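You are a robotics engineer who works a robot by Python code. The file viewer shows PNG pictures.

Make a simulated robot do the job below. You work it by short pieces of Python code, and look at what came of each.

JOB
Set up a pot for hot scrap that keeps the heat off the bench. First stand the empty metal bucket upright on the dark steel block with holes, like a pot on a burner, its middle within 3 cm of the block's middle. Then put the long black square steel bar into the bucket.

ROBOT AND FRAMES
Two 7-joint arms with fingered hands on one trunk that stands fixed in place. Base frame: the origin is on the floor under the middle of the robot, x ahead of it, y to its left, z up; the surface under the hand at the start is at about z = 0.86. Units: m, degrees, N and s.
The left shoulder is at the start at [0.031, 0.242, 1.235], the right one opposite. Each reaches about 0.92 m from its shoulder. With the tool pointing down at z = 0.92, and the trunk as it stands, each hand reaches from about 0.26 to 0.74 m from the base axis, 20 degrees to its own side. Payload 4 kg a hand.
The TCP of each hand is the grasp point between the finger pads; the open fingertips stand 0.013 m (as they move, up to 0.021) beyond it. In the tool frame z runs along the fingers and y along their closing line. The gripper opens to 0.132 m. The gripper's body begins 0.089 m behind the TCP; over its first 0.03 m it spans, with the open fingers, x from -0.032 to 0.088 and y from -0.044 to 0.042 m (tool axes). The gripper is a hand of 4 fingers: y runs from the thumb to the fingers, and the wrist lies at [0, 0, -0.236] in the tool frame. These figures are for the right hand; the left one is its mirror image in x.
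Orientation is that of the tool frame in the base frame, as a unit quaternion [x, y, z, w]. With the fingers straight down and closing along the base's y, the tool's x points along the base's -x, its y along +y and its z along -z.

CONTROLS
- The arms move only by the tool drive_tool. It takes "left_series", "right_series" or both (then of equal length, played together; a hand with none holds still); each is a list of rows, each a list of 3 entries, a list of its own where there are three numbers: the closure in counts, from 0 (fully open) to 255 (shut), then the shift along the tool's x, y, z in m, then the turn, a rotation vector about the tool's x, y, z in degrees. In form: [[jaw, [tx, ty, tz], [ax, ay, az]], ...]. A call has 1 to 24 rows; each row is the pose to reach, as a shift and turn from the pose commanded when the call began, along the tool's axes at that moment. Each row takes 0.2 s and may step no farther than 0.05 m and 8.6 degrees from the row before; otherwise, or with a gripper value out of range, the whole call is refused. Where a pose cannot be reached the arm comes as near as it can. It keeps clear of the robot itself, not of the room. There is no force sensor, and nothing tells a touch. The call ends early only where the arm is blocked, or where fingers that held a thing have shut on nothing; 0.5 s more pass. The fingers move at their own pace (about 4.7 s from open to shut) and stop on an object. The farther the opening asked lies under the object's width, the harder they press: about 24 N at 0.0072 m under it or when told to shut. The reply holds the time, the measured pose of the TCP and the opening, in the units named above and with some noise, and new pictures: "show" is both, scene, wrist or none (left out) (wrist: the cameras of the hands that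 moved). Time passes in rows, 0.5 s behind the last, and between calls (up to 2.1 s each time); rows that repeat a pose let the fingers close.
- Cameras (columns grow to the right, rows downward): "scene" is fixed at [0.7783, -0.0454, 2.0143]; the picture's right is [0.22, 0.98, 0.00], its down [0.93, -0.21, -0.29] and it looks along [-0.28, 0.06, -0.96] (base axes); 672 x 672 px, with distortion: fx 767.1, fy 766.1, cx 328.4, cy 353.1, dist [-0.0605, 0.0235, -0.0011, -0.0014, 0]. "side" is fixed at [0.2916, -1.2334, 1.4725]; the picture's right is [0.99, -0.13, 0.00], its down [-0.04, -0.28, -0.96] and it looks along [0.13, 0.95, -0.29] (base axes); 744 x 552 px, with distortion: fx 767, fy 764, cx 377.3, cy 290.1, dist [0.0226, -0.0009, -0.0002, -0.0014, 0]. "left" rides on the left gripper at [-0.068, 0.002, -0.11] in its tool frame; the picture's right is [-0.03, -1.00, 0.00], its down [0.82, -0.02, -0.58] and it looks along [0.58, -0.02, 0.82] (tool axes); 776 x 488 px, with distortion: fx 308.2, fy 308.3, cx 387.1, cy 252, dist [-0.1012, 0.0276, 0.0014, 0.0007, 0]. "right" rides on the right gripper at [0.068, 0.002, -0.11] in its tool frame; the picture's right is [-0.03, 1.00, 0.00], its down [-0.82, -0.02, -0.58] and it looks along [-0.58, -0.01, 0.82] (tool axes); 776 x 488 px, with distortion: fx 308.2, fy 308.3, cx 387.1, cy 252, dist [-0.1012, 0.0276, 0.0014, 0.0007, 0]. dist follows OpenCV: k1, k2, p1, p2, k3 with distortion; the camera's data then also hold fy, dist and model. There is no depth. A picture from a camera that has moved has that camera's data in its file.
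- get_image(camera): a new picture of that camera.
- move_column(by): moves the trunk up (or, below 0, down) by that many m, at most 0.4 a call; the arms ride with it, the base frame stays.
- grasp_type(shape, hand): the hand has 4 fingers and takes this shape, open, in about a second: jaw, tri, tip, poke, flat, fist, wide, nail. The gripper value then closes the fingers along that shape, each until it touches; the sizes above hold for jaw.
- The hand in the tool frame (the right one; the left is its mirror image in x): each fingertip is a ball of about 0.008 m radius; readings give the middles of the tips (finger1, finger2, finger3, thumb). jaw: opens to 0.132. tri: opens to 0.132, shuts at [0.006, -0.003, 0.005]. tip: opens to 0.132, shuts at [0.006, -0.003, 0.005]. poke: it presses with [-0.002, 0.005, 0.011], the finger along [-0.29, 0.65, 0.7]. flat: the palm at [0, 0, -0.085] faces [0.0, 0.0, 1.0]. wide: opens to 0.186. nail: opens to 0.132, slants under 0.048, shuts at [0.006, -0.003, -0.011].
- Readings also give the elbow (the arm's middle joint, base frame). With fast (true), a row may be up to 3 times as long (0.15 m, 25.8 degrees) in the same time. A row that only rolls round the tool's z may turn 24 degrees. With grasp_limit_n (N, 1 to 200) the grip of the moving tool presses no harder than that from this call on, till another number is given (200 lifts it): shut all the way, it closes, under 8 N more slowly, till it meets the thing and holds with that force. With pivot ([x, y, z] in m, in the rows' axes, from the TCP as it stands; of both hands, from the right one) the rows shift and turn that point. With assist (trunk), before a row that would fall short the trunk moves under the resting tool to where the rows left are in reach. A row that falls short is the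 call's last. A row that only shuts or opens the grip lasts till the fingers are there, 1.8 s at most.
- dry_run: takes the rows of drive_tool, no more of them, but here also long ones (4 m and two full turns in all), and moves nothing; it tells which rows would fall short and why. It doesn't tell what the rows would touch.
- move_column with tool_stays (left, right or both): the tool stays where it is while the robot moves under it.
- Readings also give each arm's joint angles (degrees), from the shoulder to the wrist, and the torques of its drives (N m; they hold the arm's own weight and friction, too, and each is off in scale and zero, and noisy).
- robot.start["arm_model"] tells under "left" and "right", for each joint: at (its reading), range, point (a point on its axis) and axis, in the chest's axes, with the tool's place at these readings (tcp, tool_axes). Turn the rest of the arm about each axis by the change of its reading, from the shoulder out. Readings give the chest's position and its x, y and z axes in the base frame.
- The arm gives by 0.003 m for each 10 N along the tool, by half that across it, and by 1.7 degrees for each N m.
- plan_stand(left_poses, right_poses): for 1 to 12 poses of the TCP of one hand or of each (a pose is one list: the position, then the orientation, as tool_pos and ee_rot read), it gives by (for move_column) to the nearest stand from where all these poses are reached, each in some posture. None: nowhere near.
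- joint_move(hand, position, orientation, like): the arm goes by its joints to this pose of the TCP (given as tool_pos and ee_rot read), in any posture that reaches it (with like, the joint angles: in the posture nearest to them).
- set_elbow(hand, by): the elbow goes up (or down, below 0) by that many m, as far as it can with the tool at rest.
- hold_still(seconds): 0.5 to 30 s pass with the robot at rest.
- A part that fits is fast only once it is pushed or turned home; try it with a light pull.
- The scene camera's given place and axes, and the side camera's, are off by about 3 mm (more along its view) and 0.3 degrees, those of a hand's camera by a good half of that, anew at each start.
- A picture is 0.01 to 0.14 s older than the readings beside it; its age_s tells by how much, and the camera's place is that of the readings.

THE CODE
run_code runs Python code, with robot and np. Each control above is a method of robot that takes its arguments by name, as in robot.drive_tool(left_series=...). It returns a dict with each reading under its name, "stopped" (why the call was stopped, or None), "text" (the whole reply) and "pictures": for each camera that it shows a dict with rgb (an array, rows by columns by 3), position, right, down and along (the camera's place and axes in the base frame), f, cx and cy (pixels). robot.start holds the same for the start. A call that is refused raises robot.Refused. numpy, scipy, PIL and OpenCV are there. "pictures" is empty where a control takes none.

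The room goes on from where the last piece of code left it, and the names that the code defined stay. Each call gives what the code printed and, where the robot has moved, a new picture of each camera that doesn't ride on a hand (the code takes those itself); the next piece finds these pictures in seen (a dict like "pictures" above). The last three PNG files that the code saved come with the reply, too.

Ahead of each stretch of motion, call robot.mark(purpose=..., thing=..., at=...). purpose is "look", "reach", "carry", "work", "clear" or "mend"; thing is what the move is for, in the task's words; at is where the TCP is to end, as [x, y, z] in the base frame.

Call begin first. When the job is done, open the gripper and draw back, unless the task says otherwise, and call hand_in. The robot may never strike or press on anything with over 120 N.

Request:
begin()

```text
The code runs in /workdir/runs/start0.
t: 0.0
left_tool_pos: [0.3752, 0.1372, 1.3224]
left_ee_rot: [0.0, 1.0, 0.0, -0.001]
left_gripper_width: 0.1314
left_shape: jaw
left_fingertips: [[-0.0177, 0.0742, 0.0054], [0.0173, 0.0751, 0.0054], [0.0184, -0.0746, 0.0049], [-0.0175, -0.0742, 0.0052]]
left_joint angles: [124.1, 33.8, -74.3, 100.2, -54.9, 115.2, -11.7]
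left_joint torques: [14.18, -1.83, 5.64, -1.78, 0.03, -0.08, 0.03]
left_elbow: [0.2907, 0.4124, 1.4063]
right_tool_pos: [0.4986, -0.2148, 1.366]
right_ee_rot: [0.0, 1.0, 0.0, -0.001]
right_gripper_width: 0.1319
right_shape: jaw
right_fingertips: [[0.0191, 0.0733, 0.0041], [-0.0184, 0.0741, 0.0049], [-0.0182, -0.0744, 0.0051], [0.018, -0.0742, 0.0048]]
right_joint angles: [135.3, 29.9, -98.4, 68.7, -59.0, 115.2, 133.1]
right_joint torques: [23.05, -2.19, 3.91, -4.45, -0.09, 0.04, 0.06]
right_elbow: [0.2698, -0.391, 1.4512]
trunk travel left (down, up): [-0.462, 0.294]
chest position: [0.0118, -0.0002, 1.2342]
chest axes: [[0.9991, 0.0, -0.0431], [0.0, 1.0, 0.0], [0.0431, 0.0, 0.9991]]
at 0 s; pictures: scene, side
```

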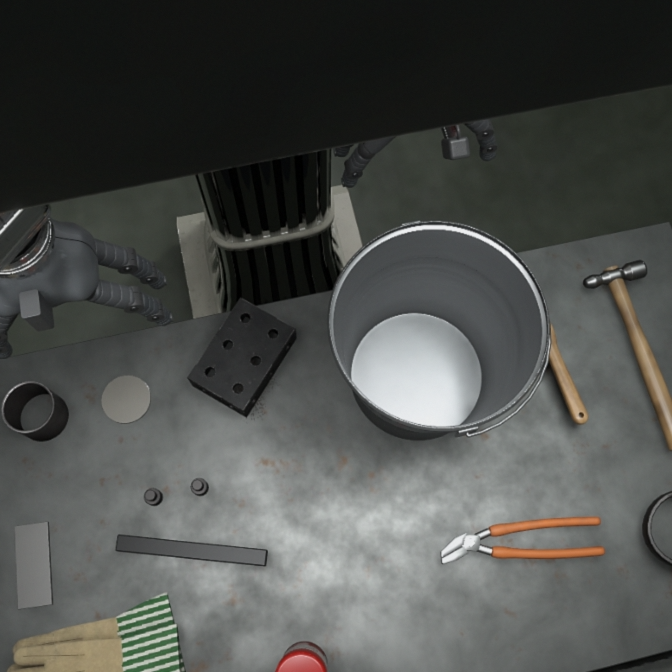

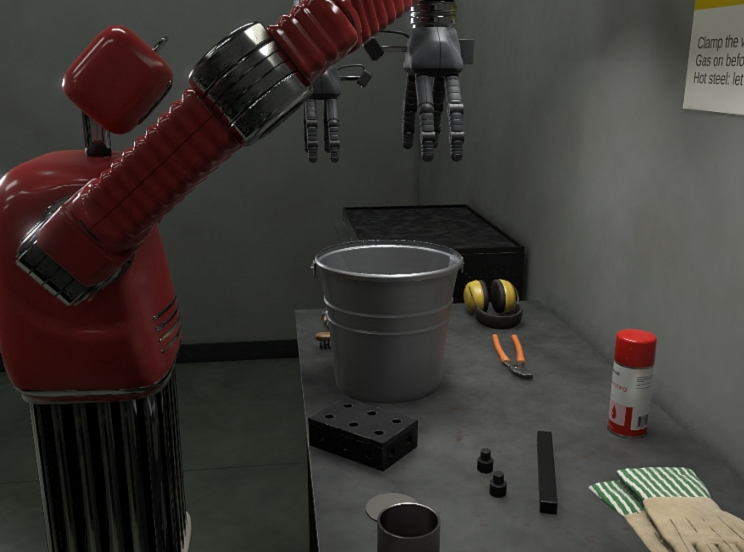

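```python
from PIL import Image
import cv2
print(robot.start.keys())
print(robot.start['arm_model'])
P={}
for c in ['scene','side','left','right']:
    r=robot.get_image(camera=c)
    p=r['pictures'][c]; P[c]=p
    print(c,{k:v for k,v in p.items() if k!='rgb'})
    Image.fromarray(p['rgb']).save(f'{c}0.png')
```

```text
dict_keys(['stopped', 'text', 't', 'left_tool_pos', 'left_ee_rot', 'left_gripper_width', 'left_shape', 'left_fingertips', 'left_joint angles', 'left_joint torques', 'left_elbow', 'right_tool_pos', 'right_ee_rot', 'right_gripper_width', 'right_shape', 'right_fingertips', 'right_joint angles', 'right_joint torques', 'right_elbow', 'trunk travel left (down, up)', 'chest position', 'chest axes', 'pictures', 'arm_model'])
{'left': {'at': [124.13, 33.85, -74.31, 100.23, -54.87, 115.21, -11.69], 'range': [[-66.0, 170.0], [-23.0, 147.0], [-147.0, 147.0], [2.0, 144.0], [-164.0, 164.0], [-115.0, 115.0], [-172.0, 172.0]], 'point': [[0.0189, 0.1704, 0.0015], [0.0189, 0.2424, 0.0015], [0.0918, 0.3015, 0.051], [0.2709, 0.4147, 0.1826], [0.3106, 0.3347, 0.245], [0.3472, 0.1381, 0.3412], [0.3496, 0.1381, 0.2863]], 'axis': [[0.0, -1.0, 0.0], [-0.5617, 0.0, 0.8273], [-0.6871, -0.557, -0.4666], [0.6654, -0.2246, -0.7119], [-0.1651, 0.8858, -0.4337], [0.9783, 0.2029, 0.0421], [-0.043, 0.0003, 0.9991]], 'slides': [False, False, False, False, False, False, False], 'tcp': [0.3574, 0.138, 0.1051], 'tool_axes': [[-0.9991, -0.0004, -0.043], [-0.0004, 1.0, -0.0004], [0.043, -0.0003, -0.9991]]}, 'right': {'at': [135.29, 29.95, -98.44, 68.72, -58.95, 115.22, 133.11], 'range': [[-66.0, 170.0], [-23.0, 147.0], [-147.0, 147.0], [2.0, 144.0], [-164.0, 164.0], [-115.0, 115.0], [-172.0, 172.0]], 'point': [[0.0189, -0.1704, 0.0015], [0.0189, -0.2424, 0.0015], [0.0835, -0.2953, 0.0669], [0.2482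, -0.3925, 0.2271], [0.3277, -0.3519, 0.2895], [0.4701, -0.2149, 0.3905], [0.4725, -0.2148, 0.3355]], 'axis': [[0.0, -1.0, 0.0], [0.7113, 0.0, -0.7029], [0.609, -0.4992, 0.6163], [-0.6521, 0.1272, 0.7474], [0.6417, 0.6175, 0.4548], [-0.6822, 0.7306, -0.0294], [0.0437, 0.0005, -0.999]], 'slides': [False, False, False, False, False, False, False], 'tcp': [0.4804, -0.2147, 0.1543], 'tool_axes': [[-0.999, 0.0008, -0.0437], [0.0007, 1.0, 0.0006], [0.0437, 0.0005, -0.999]]}}
scene {'position': array([ 0.7783, -0.0454,  2.0143]), 'right': array([0.216 , 0.9764, 0.    ]), 'down': array([ 0.9339, -0.2066, -0.2917]), 'along': array([-0.2848,  0.063 , -0.9565]), 'f': 767.1, 'cx': 328.4, 'cy': 353.1, 'fy': 766.1, 'dist': array([-0.0605,  0.0235, -0.0011, -0.0014,  0.    ]), 'model': 'radial', 'age_s': 0.095}
side {'position': array([ 0.2916, -1.2334,  1.4725]), 'right': array([ 0.9912, -0.1325,  0.    ]), 'down': array([-0.0379, -0.2831, -0.9583]), 'along': array([ 0.127 ,  0.9499, -0.2857]), 'f': 767.0, 'cx': 377.3, 'cy': 290.1, 'fy': 764.0, 'dist': array([ 0.0226, -0.0009, -0.0002, -0.0014,  0.    ]), 'model': 'radial', 'age_s': 0.057}
left {'position': array([0.4437, 0.1394, 1.4328]), 'right': array([ 2.570e-02, -9.997e-01,  3.000e-04]), 'down': array([-0.8154, -0.0208,  0.5784]), 'along': array([-0.5782, -0.0152, -0.8157]), 'f': 308.2, 'cx': 387.1, 'cy': 252.0, 'fy': 308.3, 'dist': array([-0.1012,  0.0276,  0.0014,  0.0007,  0.    ]), 'model': 'radial', 'age_s': 0.028}
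right {'position': array([ 0.4315, -0.2129,  1.4758]), 'right': array([0.0262, 0.9997, 0.    ]), 'down': array([ 0.8165, -0.0214,  0.5769]), 'along': array([ 0.5767, -0.015 , -0.8168]), 'f': 308.2, 'cx': 387.1, 'cy': 252.0, 'fy': 308.3, 'dist': array([-0.1012,  0.0276,  0.0014,  0.0007,  0.    ]), 'model': 'radial', 'age_s': 0.041}
at 0 s; pictures: side0.png, left0.png, right0.png
```

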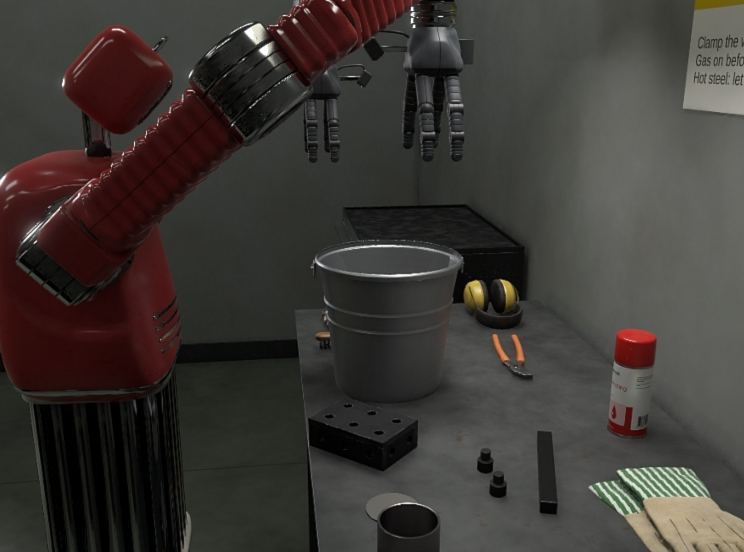

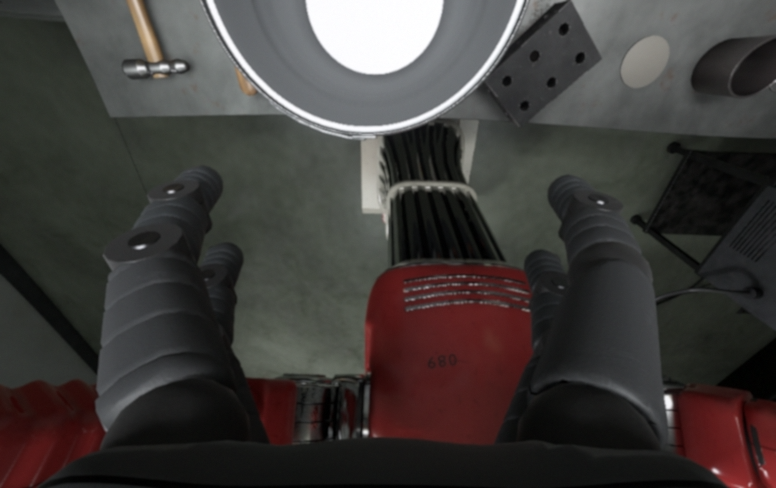

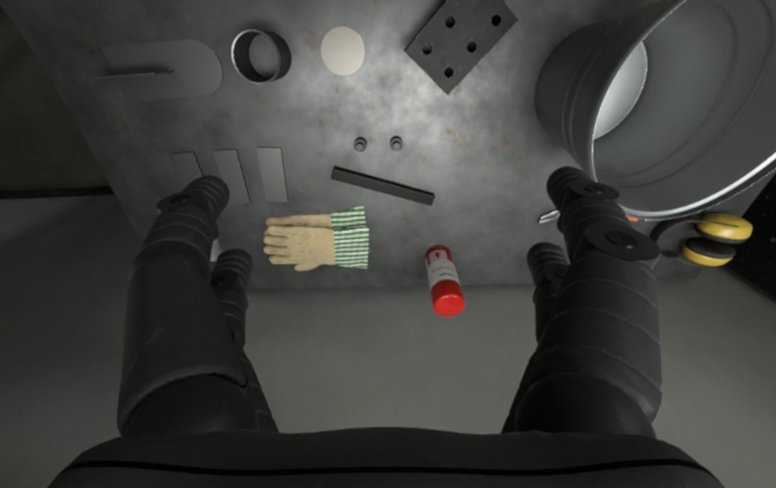

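```python
def crop(p,box,s,name,gamma=1.0):
    a=p['rgb'] if isinstance(p,dict) else p
    a=(255*(a/255.)**gamma).astype(np.uint8)
    im=Image.fromarray(a).crop(box); im=im.resize((im.width*s,im.height*s),Image.BICUBIC); im.save(name)
crop(P['scene'],(310,200,590,460),4,'a.png',0.8)
crop(P['side'],(295,220,485,480),4,'b.png',0.65)
crop(P['scene'],(170,280,320,430),6,'c.png',0.6)
```

```text
at 0 s; pictures: a.png, b.png, c.png
```

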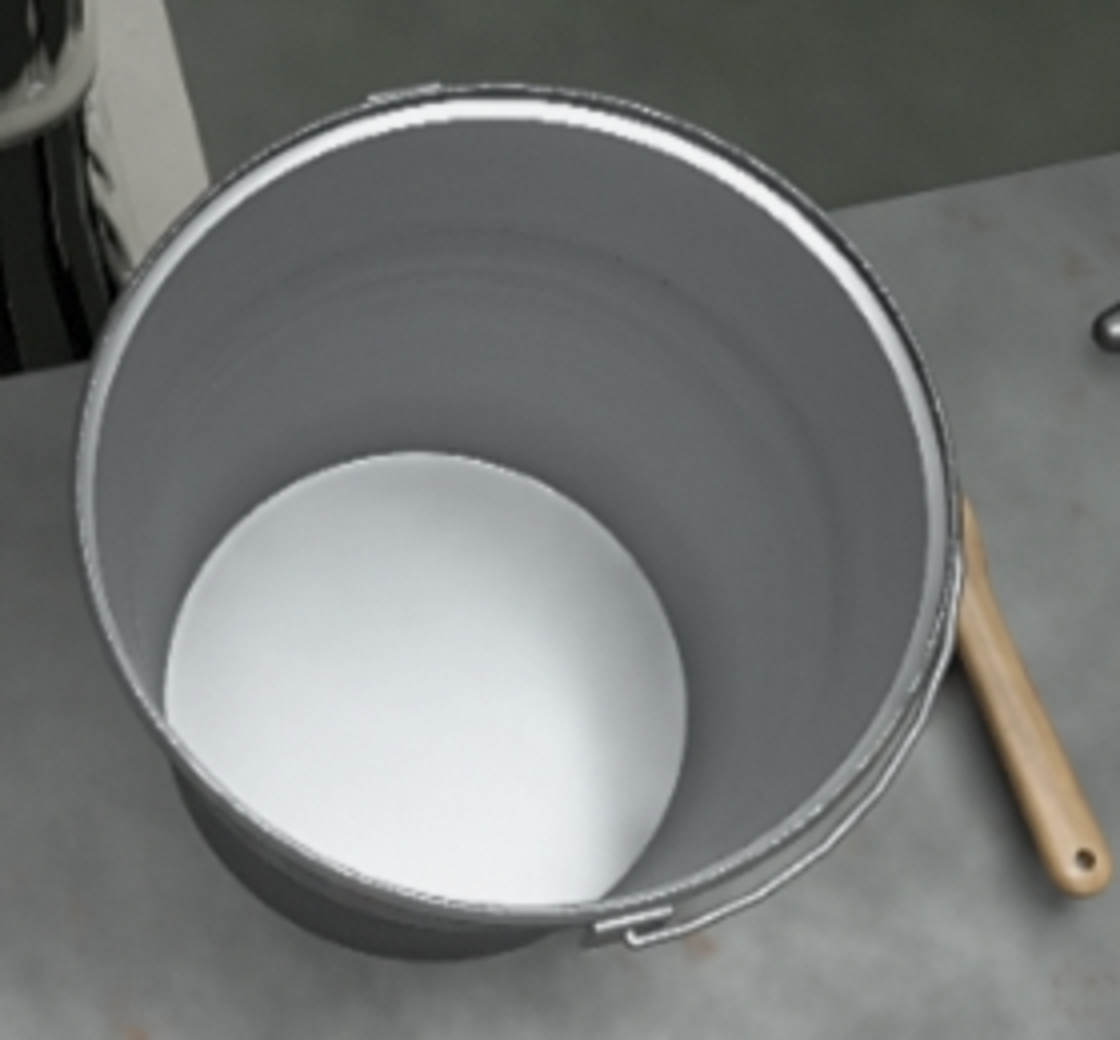

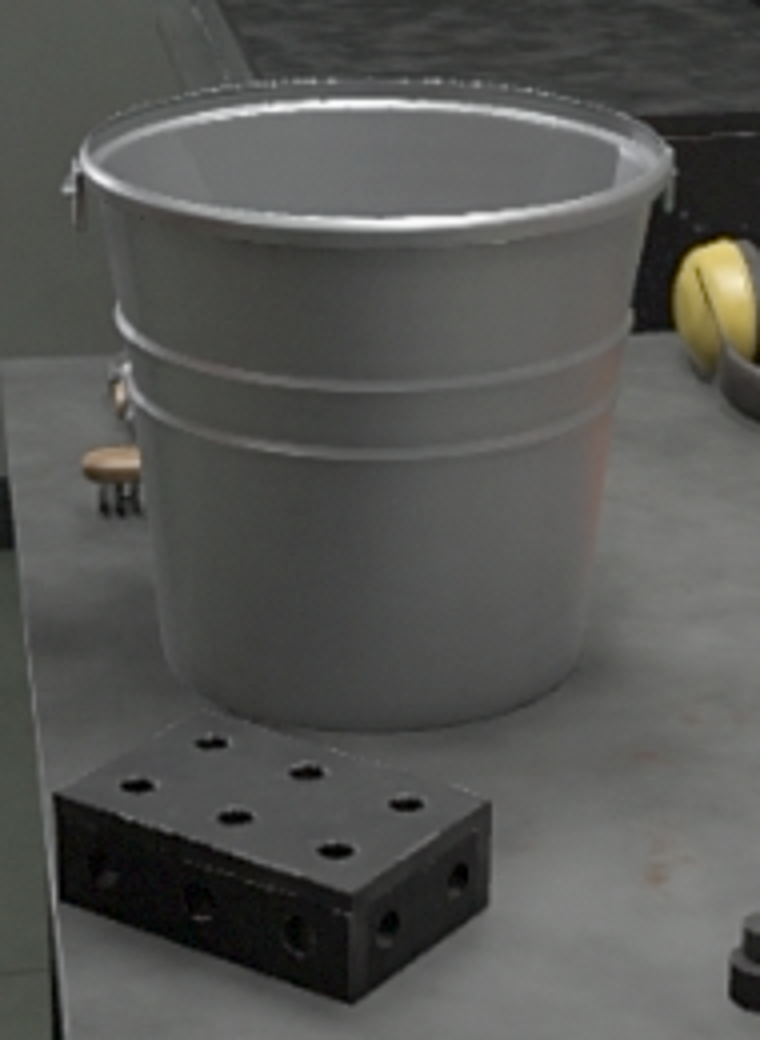

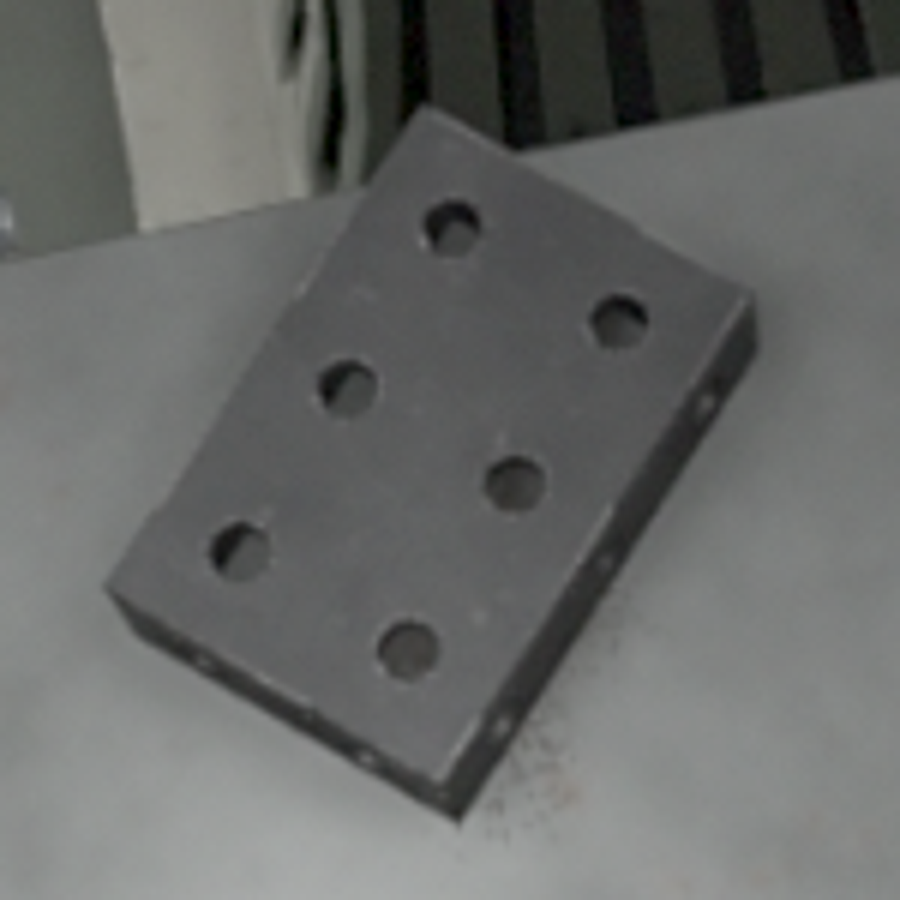

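```python
from scipy.optimize import least_squares
from scipy.spatial.transform import Rotation as Rot
def K(p): return np.array([[p['f'],0,p['cx']],[0,p.get('fy',p['f']),p['cy']],[0,0,1.]])
def Rc(p): return np.array([p['right'],p['down'],p['along']])
def ray(p,uv):
    n=cv2.undistortPointsIter(np.array([[uv]],float),K(p),np.array(p['dist']),None,None,(3,100,1e-9))[0,0]
    d=Rc(p).T@np.array([n[0],n[1],1]); return d/np.linalg.norm(d)
def proj(p,X):
    X=np.atleast_2d(X).astype(float); c=(X-p['position'])@Rc(p).T
    return cv2.projectPoints(c,np.zeros(3),np.zeros(3),K(p),np.array(p['dist']))[0][:,0]
def onz(p,uv,z):
    d=ray(p,uv); return p['position']+d*(z-p['position'][2])/d[2]
def tri(*obs):
    A=np.zeros((3,3));b=np.zeros(3)
    for p,uv in obs:
        d=ray(p,uv);M=np.eye(3)-np.outer(d,d);A+=M;b+=M@p['position']
    X=np.linalg.solve(A,b)
    return X,[np.round(proj(p,X)[0]-uv,1) for p,uv in obs]
np.set_printoptions(precision=4,suppress=True)
def un(box,s,uv): return np.array([box[0]+(uv[0]+.5)/s-.5,box[1]+(uv[1]+.5)/s-.5])
sc=[(452,229),(619,322),(348,388),(514,484),(239,551),(408,651)]
sd=[(211,742),(307,772),(137,785),(234,817),(None),(None)]
# side: holes: (211,742),(307,772),(406,804) and (137,785),(234,817),(336,850)
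pairs=[((452,229),(137,785)),((619,322),(211,742)),((348,388),(234,817)),((514,484),(307,772)),((239,551),(336,850)),((408,651),(406,804))]
H=[]
for a,b in pairs:
    X,e=tri((P['scene'],un((170,280),6,a)),(P['side'],un((295,220),4,b)));print(X,e);H.append(X)
print(np.mean(H,0))
for a,b in [((427,104),(55,795)),((752,291),(200,713)),((104,587),(352,893)),((440,785),(492,802)),((458,823),(490,905))]:
    print(tri((P['scene'],un((170,280),6,a)),(P['side'],un((295,220),4,b))))
crop(P['left'],(180,0,620,160),3,'a.png',0.8)
crop(P['right'],(390,0,776,240),3,'b.png',0.65)
crop(P['right'],(310,110,460,230),7,'c.png',0.6)
```

```text
[ 0.3664 -0.0845  0.9132] [array([ 0., -1.]), array([0.9, 0.3])]
[ 0.4003 -0.048   0.9134] [array([ 0. , -0.9]), array([0.8, 0.3])]
[ 0.4027 -0.1179  0.9129] [array([ 0. , -0.8]), array([0.7, 0.3])]
[ 0.4367 -0.0819  0.9134] [array([ 0. , -0.7]), array([0.6, 0.2])]
[ 0.4392 -0.1521  0.9132] [array([ 0. , -0.6]), array([0.5, 0.2])]
[ 0.4731 -0.1156  0.9129] [array([ 0. , -0.8]), array([0.7, 0.2])]
[ 0.4197 -0.1     0.9132]
(array([ 0.3319, -0.0848,  0.9114]), [array([-0. , -0.3]), array([0.3, 0.1])])
(array([ 0.3987, -0.0135,  0.9113]), [array([ 0. , -0.8]), array([0.7, 0.3])])
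(array([ 0.4408, -0.1866,  0.9124]), [array([ 0. , -0.6]), array([0.6, 0.2])])
(array([ 0.5082, -0.1144,  0.9111]), [array([ 0. , -0.4]), array([0.4, 0.1])])
(array([ 0.5078, -0.1147,  0.8646]), [array([ 0. , -0.3]), array([0.3, 0.1])])
at 0 s; pictures: a.png, b.png, c.png
```

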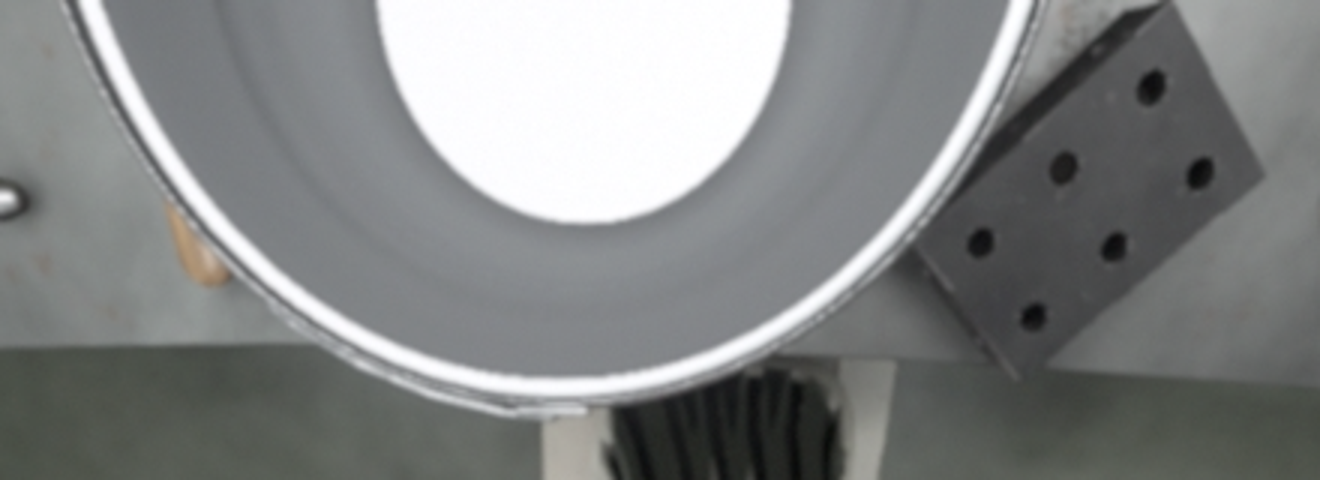

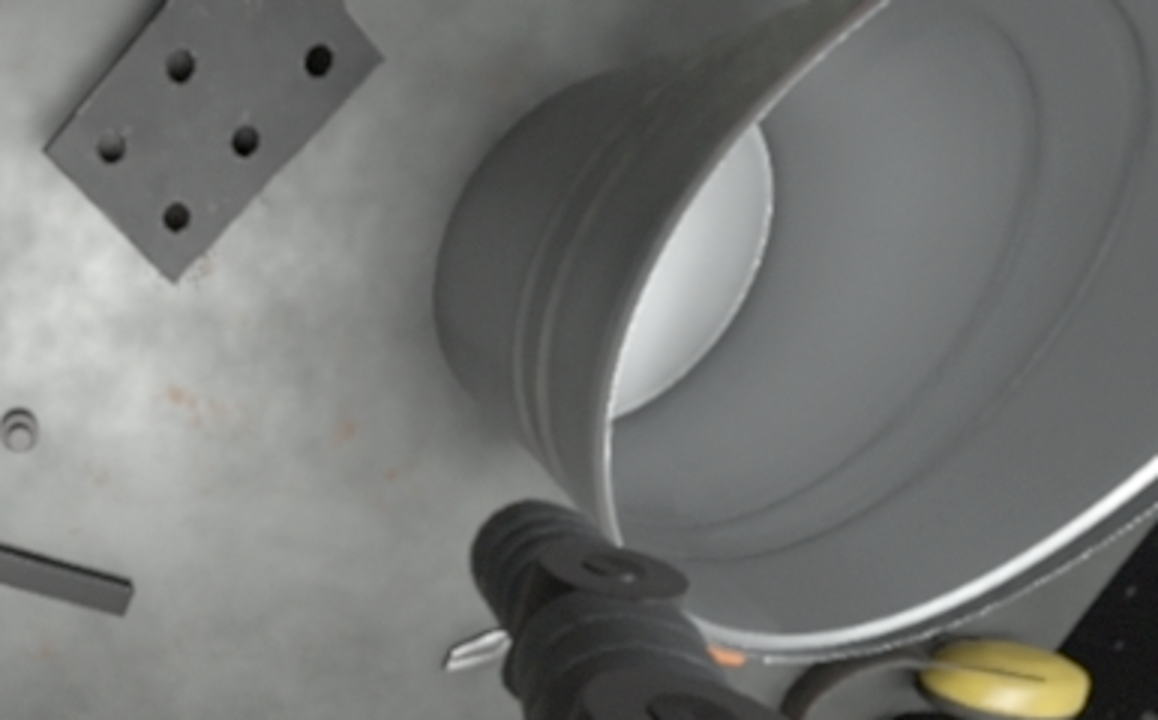

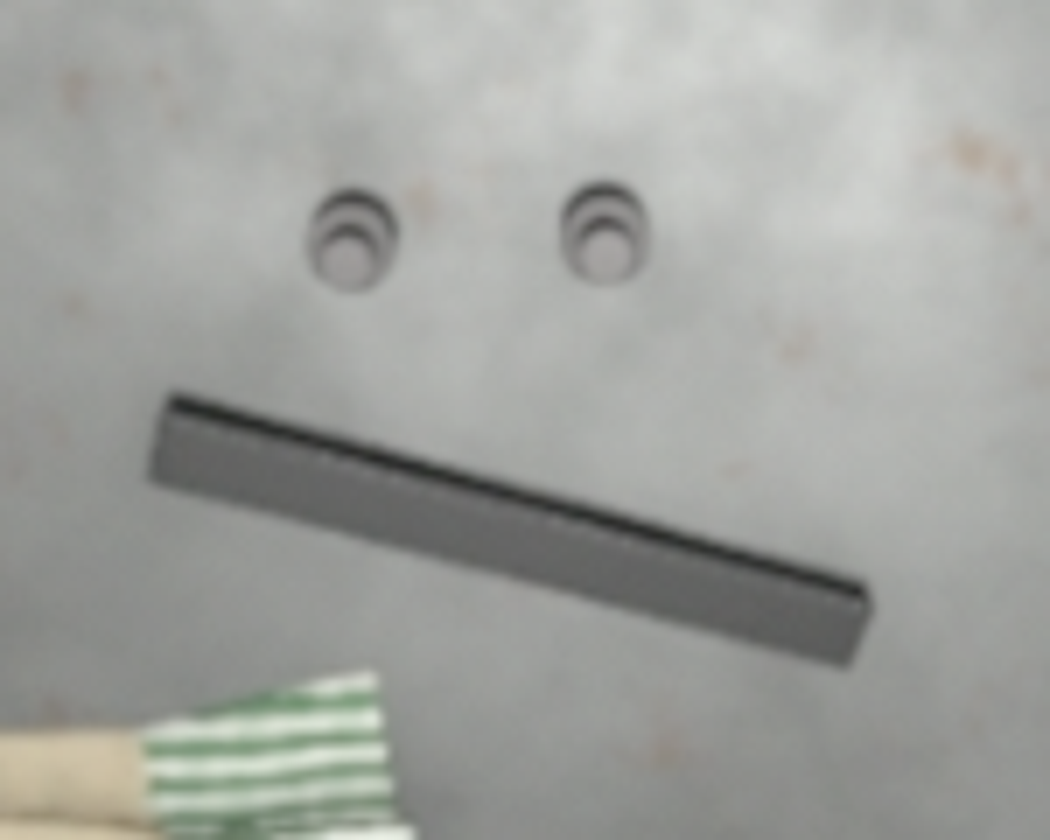

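```python
# block check with hand cams
L=[(1033,317),(980,243),(1113,246),(1064,167),(1200,173),(1151,87)]
Rr=[None,(318,60),(180,65),(245,141),(110,146),(176,217)]
for i,(a,b) in enumerate(pairs):
    o=[(P['scene'],un((170,280),6,a)),(P['side'],un((295,220),4,b)),(P['left'],un((180,0),3,L[i]))]
    if Rr[i]: o.append((P['right'],un((390,0),3,Rr[i])))
    print(tri(*o), tri(*o[2:])[0] if Rr[i] else '')
def fitcirc(obs,x0):
    def f(x):
        r=[]
        for p,uv in obs:
            t=np.linspace(0,2*np.pi,1440)
            q=proj(p,np.c_[x[0]+x[3]*np.cos(t),x[1]+x[3]*np.sin(t),0*t+x[2]])
            i=np.argmin(np.linalg.norm(q[:-1]-uv,axis=1)); d=q[i+1]-q[i]; d/=np.linalg.norm(d)
            r.append(d[0]*(uv-q[i])[1]-d[1]*(uv-q[i])[0])
        return np.array(r)
    s=least_squares(f,x0,diff_step=1e-4); return s.x,np.round(s.fun,1)
inner=[(P['scene'],un((310,200),4,a)) for a in [(500,121),(95,480),(925,530),(520,905),(700,171),(250,193),(830,283),(853,750),(200,770),(130,350)]]
inner+=[(P['side'],un((295,220),4,a)) for a in [(375,110),(375,217),(96,160),(648,165),(200,124),(550,124)]]
inner+=[(P['left'],un((180,0),3,a)) for a in [(560,377),(105,0),(1009,0),(300,280),(850,262)]]
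inner+=[(P['right'],un((390,0),3,a)) for a in [(612,420),(800,634),(1100,494),(760,120)]]
print('inner',fitcirc(inner,[.49,.14,1.1,.12]))
outer=[(P['scene'],un((310,200),4,a)) for a in [(500,98),(74,480),(946,530),(520,925),(165,750)]]
outer+=[(P['side'],un((295,220),4,a)) for a in [(78,163),(668,163),(375,98)]]
outer+=[(P['left'],un((180,0),3,a)) for a in [(560,397),(80,0),(1035,0)]]
print('outer',fitcirc(outer,[.49,.14,1.1,.12]))
fl=[(P['scene'],un((310,200),4,a)) for a in [(420,452),(165,690),(688,710),(620,880),(240,527),(610,527)]]
fl+=[(P['left'],un((180,0),3,a)) for a in [(585,224),(378,0),(792,0),(430,148),(740,148)]]
fl+=[(P['right'],un((390,0),3,a)) for a in [(773,200),(615,417),(720,330)]]
print('floor',fitcirc(fl,[.49,.14,.87,.1]))
crop(P['scene'],(100,470,290,590),6,'a.png',0.7)
crop(P['side'],(460,415,580,525),8,'b.png',0.6)
```

```text
(array([ 0.3667, -0.0831,  0.912 ]), [array([ 1.1, -0.7]), array([1. , 0.6]), array([0.8, 0.7])]) 
(array([ 0.4005, -0.0465,  0.9122]), [array([ 1.1, -0.7]), array([0.8, 0.6]), array([0.9, 1. ]), array([0.1, 0.6])]) [ 0.4006 -0.0458  0.9091]
(array([ 0.403 , -0.1168,  0.9118]), [array([ 0.9, -0.5]), array([0.8, 0.5]), array([0.6, 1.4]), array([0.1, 0.8])]) [ 0.4032 -0.1166  0.9091]
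(array([ 0.4372, -0.0806,  0.9126]), [array([ 1. , -0.4]), array([0.8, 0.3]), array([0.5, 1.4]), array([-0.1,  0.6])]) [ 0.4377 -0.0801  0.911 ]
(array([ 0.4394, -0.1512,  0.9123]), [array([ 0.7, -0.4]), array([0.6, 0.4]), array([0.4, 1.4]), array([0.1, 0.8])]) [ 0.4397 -0.1512  0.9101]
(array([ 0.4737, -0.1144,  0.9121]), [array([ 1. , -0.5]), array([1. , 0.3]), array([0.4, 1.5]), array([-0.1,  0.5])]) [ 0.4743 -0.114   0.9105]
inner (array([0.5003, 0.1575, 1.1102, 0.1295]), array([-1. ,  2. , -1.2,  1.3, -1.2,  1.1, -2.7,  0.1,  3.7,  0.3, -1.4,
       -6.2,  2.6, -0.7, -0.9, -1. , -0.2,  3.6, -1.4,  1. , -0.9, -1.7,
       -1. , -2.7, -0.9]))
outer (array([0.5004, 0.1581, 1.1102, 0.1374]), array([-0.8,  1.3, -2.7, -0.1,  1.1,  2.6,  0.3,  0.7, -1.4,  2.1, -1.4]))
floor (array([0.4991, 0.1584, 0.8667, 0.1018]), array([-0.6,  1.3, -1.4, -0.6, -0.5, -0.8, -1. ,  1.3, -0.1,  1.7, -0.1,
        0.9,  0.4, -0.5]))
at 0 s; pictures: a.png, b.png
```

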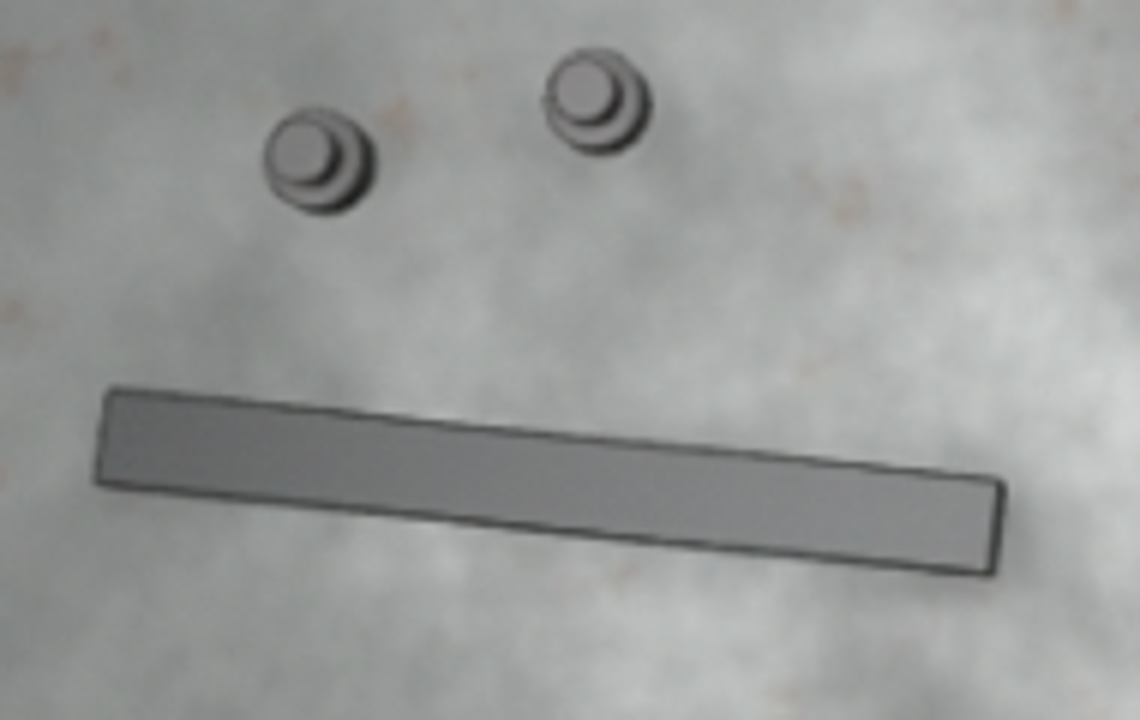

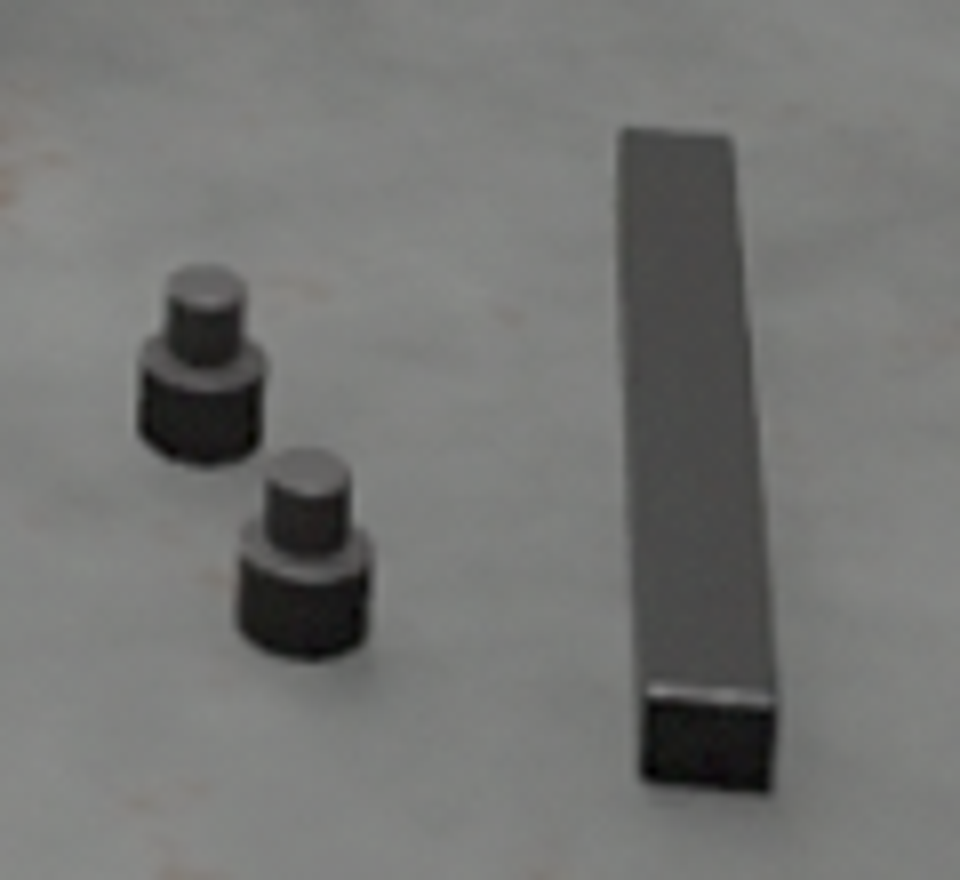

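```python
B=[]
for a,b,c in [((108,387),(643,688),(167,413)),((95,485),(777,696),(149,479)),((1002,480),(620,128),(872,606)),((991,576),(733,134),(848,669))]:
    X,e=tri((P['scene'],un((100,470),6,a)),(P['side'],un((460,415),8,b)),(P['right'],un((310,110),7,c)));print(X,e);B.append(X)
B=np.array(B); print(B.mean(0), (B[2]+B[3]-B[0]-B[1])/2, np.linalg.norm((B[2]+B[3]-B[0]-B[1])/2),np.linalg.norm(B[0]-B[1]))
for z in (0.86,0.862,0.865): print(proj(P['side'],[B[1][0],B[1][1],z]), un((460,415),8,(773,792)))
for a,b,c in [((300,152),(308,468),(349,264)),((583,88),(207,284),(605,256))]:
    print(tri((P['scene'],un((100,470),6,a)),(P['side'],un((460,415),8,b)),(P['right'],un((310,110),7,c))))
print('can',tri((P['side'],(637,334)),(P['right'],(450,304))))
print('lugs',tri((P['scene'],un((310,200),4,(635,922))),(P['side'],un((295,220),4,(670,165)))),tri((P['scene'],un((310,200),4,(403,93))),(P['side'],un((295,220),4,(78,175)))))
print('edge',onz(P['scene'],(200,318),.862),onz(P['scene'],(600,238),.862))
print('brush',onz(P['scene'],(582,420),.88),onz(P['left'],(250,95),.89))
print('wall',onz(P['right'],(400,288),.862),onz(P['side'],(700,450),.862))
crop(P['scene'],(430,330,570,450),7,'a.png',0.7)
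crop(P['side'],(300,0,500,180),5,'b.png',0.6)
crop(P['side'],(305,230,475,300),7,'c.png',0.6)
```

```text
[ 0.6432 -0.3268  0.8827] [array([ 0.9, -0.5]), array([ 0.6, -0.1]), array([-0.6, -0.1])]
[ 0.6645 -0.3337  0.8828] [array([ 0.4, -1.1]), array([0.3, 0.4]), array([-0.1,  0.6])]
[ 0.7097 -0.1211  0.8821] [array([ 0. , -0.7]), array([0.6, 0.2]), array([0.1, 0.1])]
[ 0.7312 -0.1277  0.8824] [array([ 0.3, -0.8]), array([0.2, 0.2]), array([-0.1,  0.4])]
[ 0.6871 -0.2273  0.8825] [ 0.0666  0.2059 -0.0005] 0.21639873460068182 0.02240206704673454
[[555.9062 516.3062]] [556.1875 513.5625]
[[555.9985 515.0583]] [556.1875 513.5625]
[[556.1372 513.1841]] [556.1875 513.5625]
(array([ 0.5988, -0.27  ,  0.8964]), [array([ 0.6, -0.7]), array([0.6, 0.1]), array([-0.4,  0.1])])
(array([ 0.5985, -0.201 ,  0.8968]), [array([ 0.3, -0.4]), array([0.3, 0.1]), array([-0.1,  0. ])])
can (array([ 0.8768, -0.0984,  1.0356]), [array([-1.4,  1.1]), array([-0. ,  1.4])])
lugs (array([0.6405, 0.1576, 1.1067]), [array([-0.1,  1. ]), array([-0.6, -0.1])]) (array([0.3589, 0.1567, 1.1112]), [array([-0. , -0.3]), array([0.2, 0.1])])
edge [ 0.3338 -0.1567  0.862 ] [0.3375 0.5147 0.862 ]
brush [0.6277 0.3823 0.88  ] [0.3693 0.3625 0.89  ]
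wall [ 0.9829 -0.1929  0.862 ] [ 0.9641 -0.1832  0.862 ]
at 0 s; pictures: a.png, b.png, c.png
```

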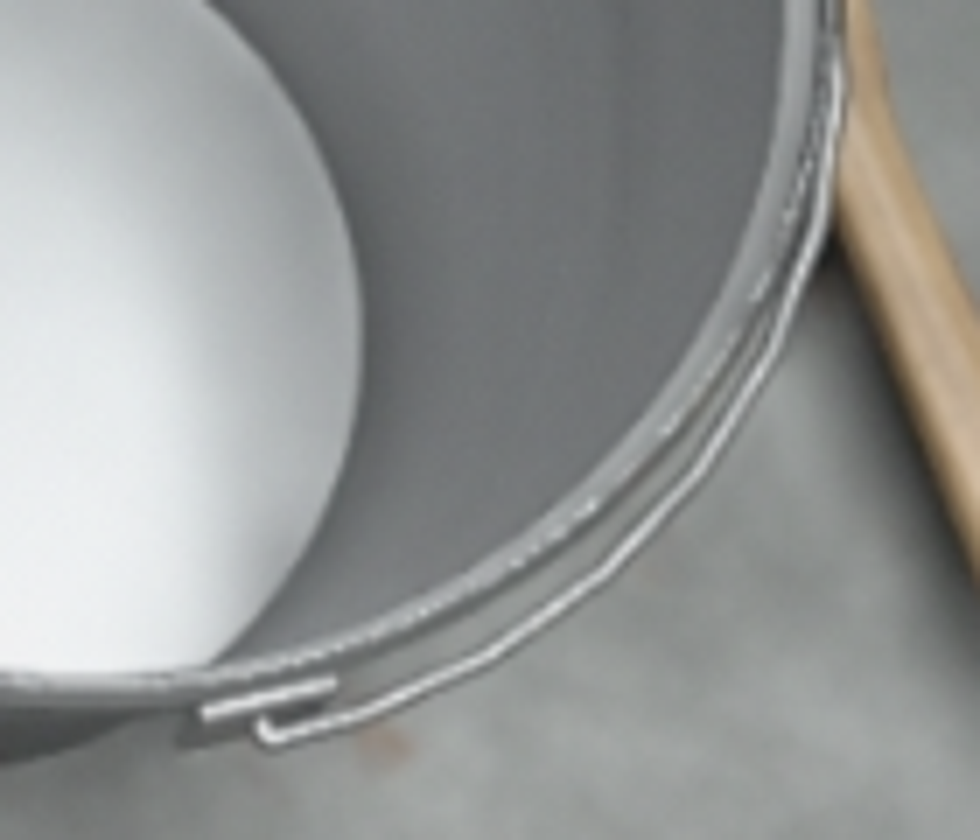

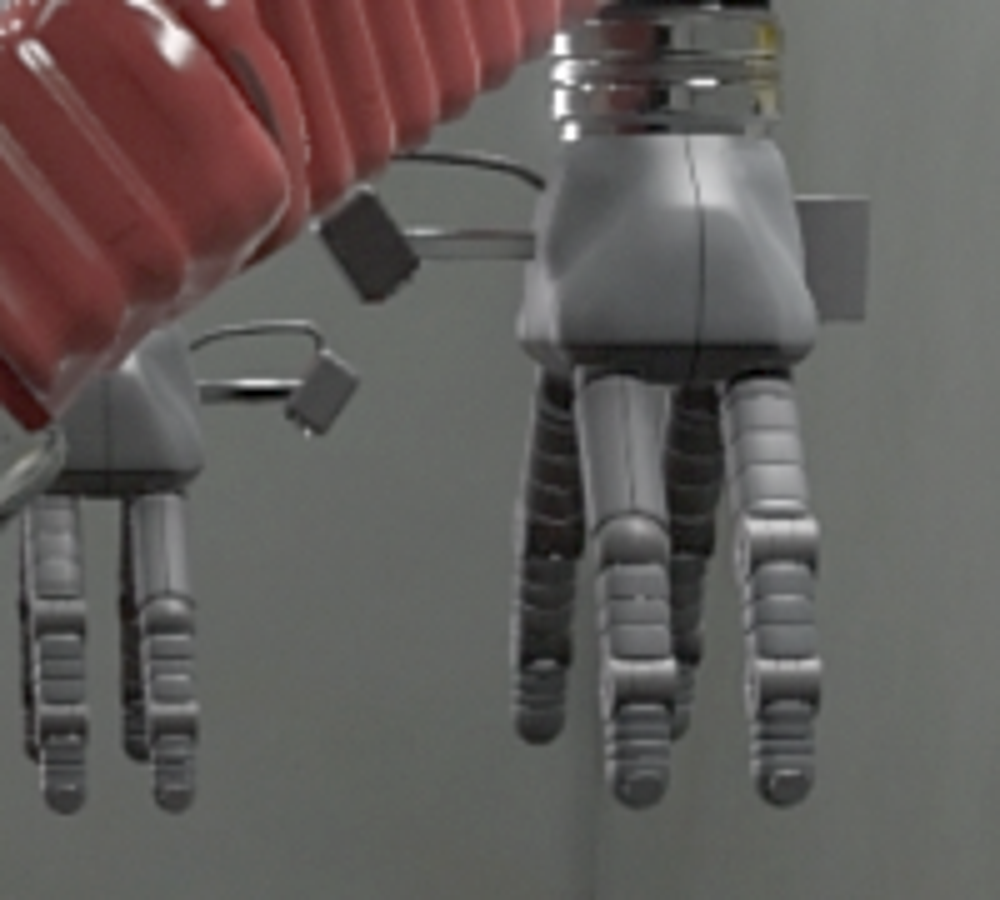

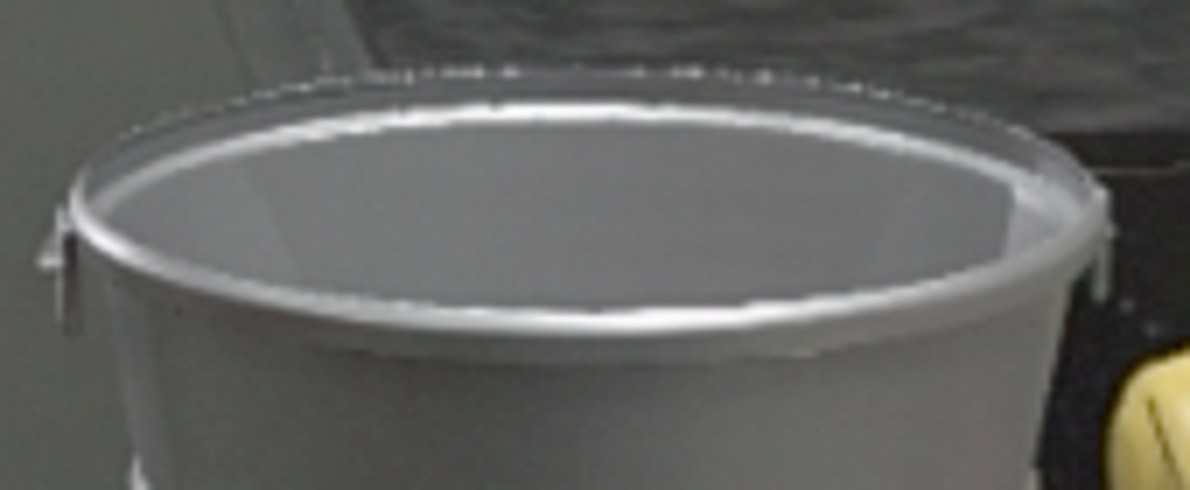

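```python
ob=[(P['scene'],un((430,330),7,a)) for a in [(272,740),(362,716),(490,655),(605,573),(700,470),(772,348),(820,215),(838,70)]]
ob+=[(P['scene'],un((310,200),4,a)) for a in [(500,84),(700,128),(850,245),(935,400)]]
ob+=[(P['side'],un((305,230),7,a)) for a in [(130,133),(240,102),(325,80),(465,66),(610,66),(690,68),(770,74),(880,90),(1020,130)]]
ob+=[(P['left'],un((180,0),3,a)) for a in [(63,0),(115,125),(330,345),(500,413)]]
ob+=[(P['right'],un((390,0),3,a)) for a in [(830,659),(990,610),(1150,505)]]
def bail(x,t): return np.c_[.5+x[0]*np.cos(t),.158+x[1]*np.sin(t),x[2]+x[3]*np.sin(t)]
def f(x):
    r=[];t=np.linspace(-.1,np.pi+.1,1000)
    for p,uv in ob:
        q=proj(p,bail(x,t)); i=np.argmin(np.linalg.norm(q[:-1]-uv,axis=1)); d=q[i+1]-q[i]; d/=np.linalg.norm(d)
        r.append(d[0]*(uv-q[i])[1]-d[1]*(uv-q[i])[0])
    return np.array(r)
s=least_squares(f,[.15,.14,1.1,.03],diff_step=1e-4);print(s.x,np.round(s.fun,1))

R0=Rot.from_quat([0,1,0,0])
def rx(a): return Rot.from_euler('x',a,degrees=True)
def ry(a): return Rot.from_euler('y',a,degrees=True)
def rz(a): return Rot.from_euler('z',a,degrees=True)
cmd={h:(np.array(robot.start[h+'_tool_pos']),Rot.from_quat(robot.start[h+'_ee_rot'])) for h in ('left','right')}
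def rows(h,poses):
    p0,r0=cmd[h]
    return [[int(round(j)),[float(v) for v in r0.inv().apply(np.array(p)-p0)],[float(v) for v in (r0.inv()*r).as_rotvec(degrees=True)]] for j,p,r in poses]
C=np.array([.500,.158,0]);T=np.array([.420,-.099,0])
RL=rx(-6)*R0;RR=rx(6)*R0
print(RL.apply([0,0,1]),RR.apply([0,0,1]))
gL=C+[0,.127,1.082];gR=C+[0,-.127,1.082]
D=T-C
def seq(g,R): return [(100,g-R.apply([0,0,.08]),R),(100,g,R),(255,g+[0,0,.075],R),(255,g+D+[0,0,.075],R),(255,g+D+[0,0,.048],R),(100,g+D+[0,0,.14],R)]
r=robot.dry_run(left_series=rows('left',seq(gL,RL)),right_series=rows('right',seq(gR,RR)));print(r)
```

```text
[0.1448 0.1356 1.1045 0.0194] [ 0.2  0.7  0.7  1.1  1.1  0.5  0.1 -1.1 -1.9 -2.5 -2.8 -2.7  2.2  0.4
  0.6  0.1 -0.4  0.   0.5  1.2  2.4  2.3  3.4 -1.6 -0.8  0.6  0.3 -2.7]
[ 0.     -0.1045 -0.9945] [ 0.      0.1045 -0.9945]
{'stopped': None, 'text': 'every row is in reach\nleft fingertips at the last pose, as now bent (base frame): [[0.437, 0.102, 1.211], [0.401, 0.102, 1.211], [0.401, -0.045, 1.226], [0.437, -0.045, 1.226]]\nright fingertips at the last pose, as now bent (base frame): [[0.402, -0.152, 1.226], [0.438, -0.152, 1.226], [0.438, -0.299, 1.211], [0.402, -0.299, 1.211]]', 'every row is in reach': '', 'left fingertips at the last pose, as now bent (base frame)': [[0.437, 0.102, 1.211], [0.401, 0.102, 1.211], [0.401, -0.045, 1.226], [0.437, -0.045, 1.226]], 'right fingertips at the last pose, as now bent (base frame)': [[0.402, -0.152, 1.226], [0.438, -0.152, 1.226], [0.438, -0.299, 1.211], [0.402, -0.299, 1.211]], 'pictures': {}}
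at 0 s; pictures: scene, side
```

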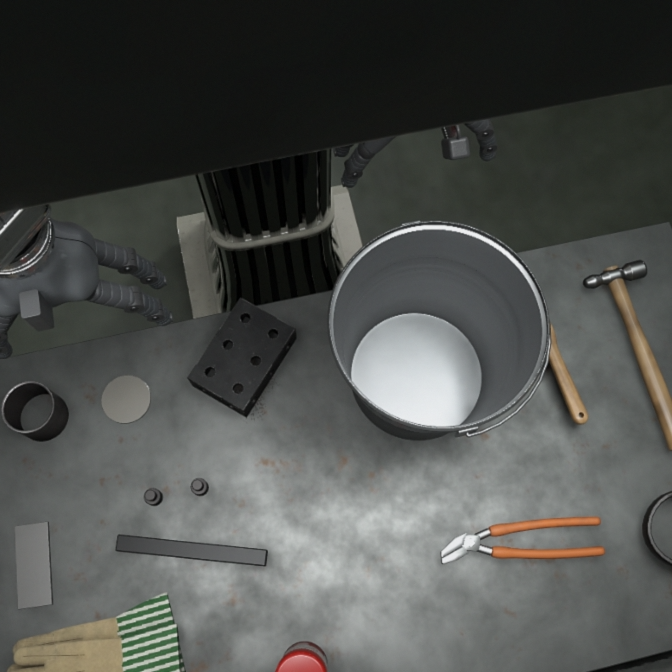

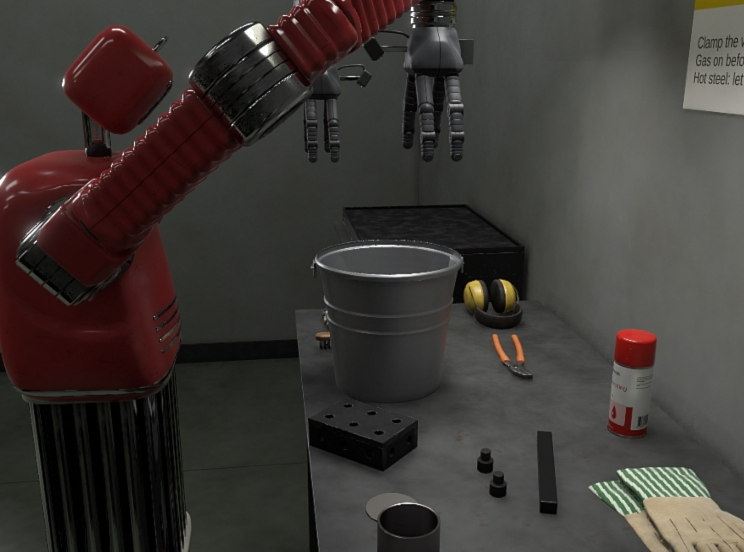

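```python
from scipy.spatial.transform import Slerp
from scipy.special import comb
def ease(n):
    t=np.arange(1,n+1)/n; return t*t*(3-2*t)
def bez(pts,s):
    pts=np.array(pts,float);m=len(pts)-1
    u=np.linspace(0,1,400)
    c=sum(comb(m,i)*((1-u)**(m-i)*u**i)[:,None]*pts[i] for i in range(m+1))
    l=np.r_[0,np.cumsum(np.linalg.norm(np.diff(c,axis=0),axis=1))]
    if l[-1]<1e-9: return np.repeat(pts[:1],len(s),0)
    l/=l[-1]
    return np.c_[[np.interp(s,l,c[:,k]) for k in range(3)]].T
jaw={'left':0,'right':0}
def path(h,pts,R,n,j=None,start=None):
    p0,r0=start or cmd[h]; s=ease(n)
    ps=bez([p0]+list(pts),s); rs=Slerp([0,1],Rot.concatenate([r0,R]))(s)
    j=jaw[h] if j is None else j
    return [(jaw[h]+(j-jaw[h])*(i+1)/n,ps[i],rs[i]) for i in range(n)]
def go(left=None,right=None,**kw):
    a={}
    if left: a['left_series']=rows('left',left)
    if right: a['right_series']=rows('right',right)
    r=robot.drive_tool(**a,**kw)
    for h,q in (('left',left),('right',right)):
        if q:
            cmd[h]=(np.array(q[-1][1]),q[-1][2]); jaw[h]=q[-1][0]
            print(h,'err',np.array(r[h+'_tool_pos'])-cmd[h][0],(Rot.from_quat(r[h+'_ee_rot'])*cmd[h][1].inv()).as_rotvec(degrees=True))
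    print('STOP',r['stopped']);print(r['text'])
    return r
pL=gL-RL.apply([0,0,.075]);pR=gR-RR.apply([0,0,.075])
robot.mark(purpose='reach',thing='empty metal bucket',at=gL.tolist())
r=go(path('left',[pL-RL.apply([0,0,.07]),pL],RL,12,115),path('right',[pR-RR.apply([0,0,.07]),pR],RR,12,115),show='wrist')
W=r['pictures']
for h in W: crop(W[h],(0,0,776,488),2,h+'.png',0.7)
```

```text
left err [-0.0016 -0.0004  0.0005] [ 0.0407 -0.1204 -0.1084]
right err [0.0008 0.0007 0.0022] [-0.1551  0.006  -0.1144]
STOP None
t: 3.6
left_tool_pos: [0.4984, 0.2924, 1.1571]
left_ee_rot: [0.001, 0.999, -0.052, 0.001]
left_gripper_width: 0.0715
left_shape: jaw
left_fingertips: [[-0.0185, 0.0443, 0.005], [0.018, 0.0443, 0.0055], [0.0187, -0.0442, 0.0053], [-0.0178, -0.0441, 0.0059]]
left_joint angles: [116.7, 54.5, -97.4, 96.8, -70.4, 96.4, -46.8]
left_joint torques: [15.54, -3.53, 8.16, -0.67, 0.06, -0.17, 0.13]
left_elbow: [0.2407, 0.5159, 1.3262]
right_tool_pos: [0.5008, 0.0239, 1.1588]
right_ee_rot: [0.001, 0.999, 0.051, 0.0]
right_gripper_width: 0.0715
right_shape: jaw
right_fingertips: [[0.0172, 0.0438, 0.0049], [-0.0182, 0.0436, 0.0053], [-0.0173, -0.0442, 0.0051], [0.0179, -0.0436, 0.0046]]
right_joint angles: [124.7, 11.3, -109.0, 83.0, -54.6, 78.3, 154.1]
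right_joint torques: [26.71, 1.58, 4.88, -5.41, -0.05, 0.02, 0.03]
right_elbow: [0.3346, -0.2817, 1.416]
left joints allow a turn about the tool's z of: [120.0, -230.0]
right joints allow a turn about the tool's z of: [40.0, -330.0]
trunk travel left (down, up): [-0.462, 0.294]
chest position: [0.0117, -0.0001, 1.2345]
chest axes: [[0.9991, 0.0, -0.0429], [0.0, 1.0, -0.0001], [0.0429, 0.0001, 0.9991]]
at 4 s; pictures: scene, side, right.png, left.png
```

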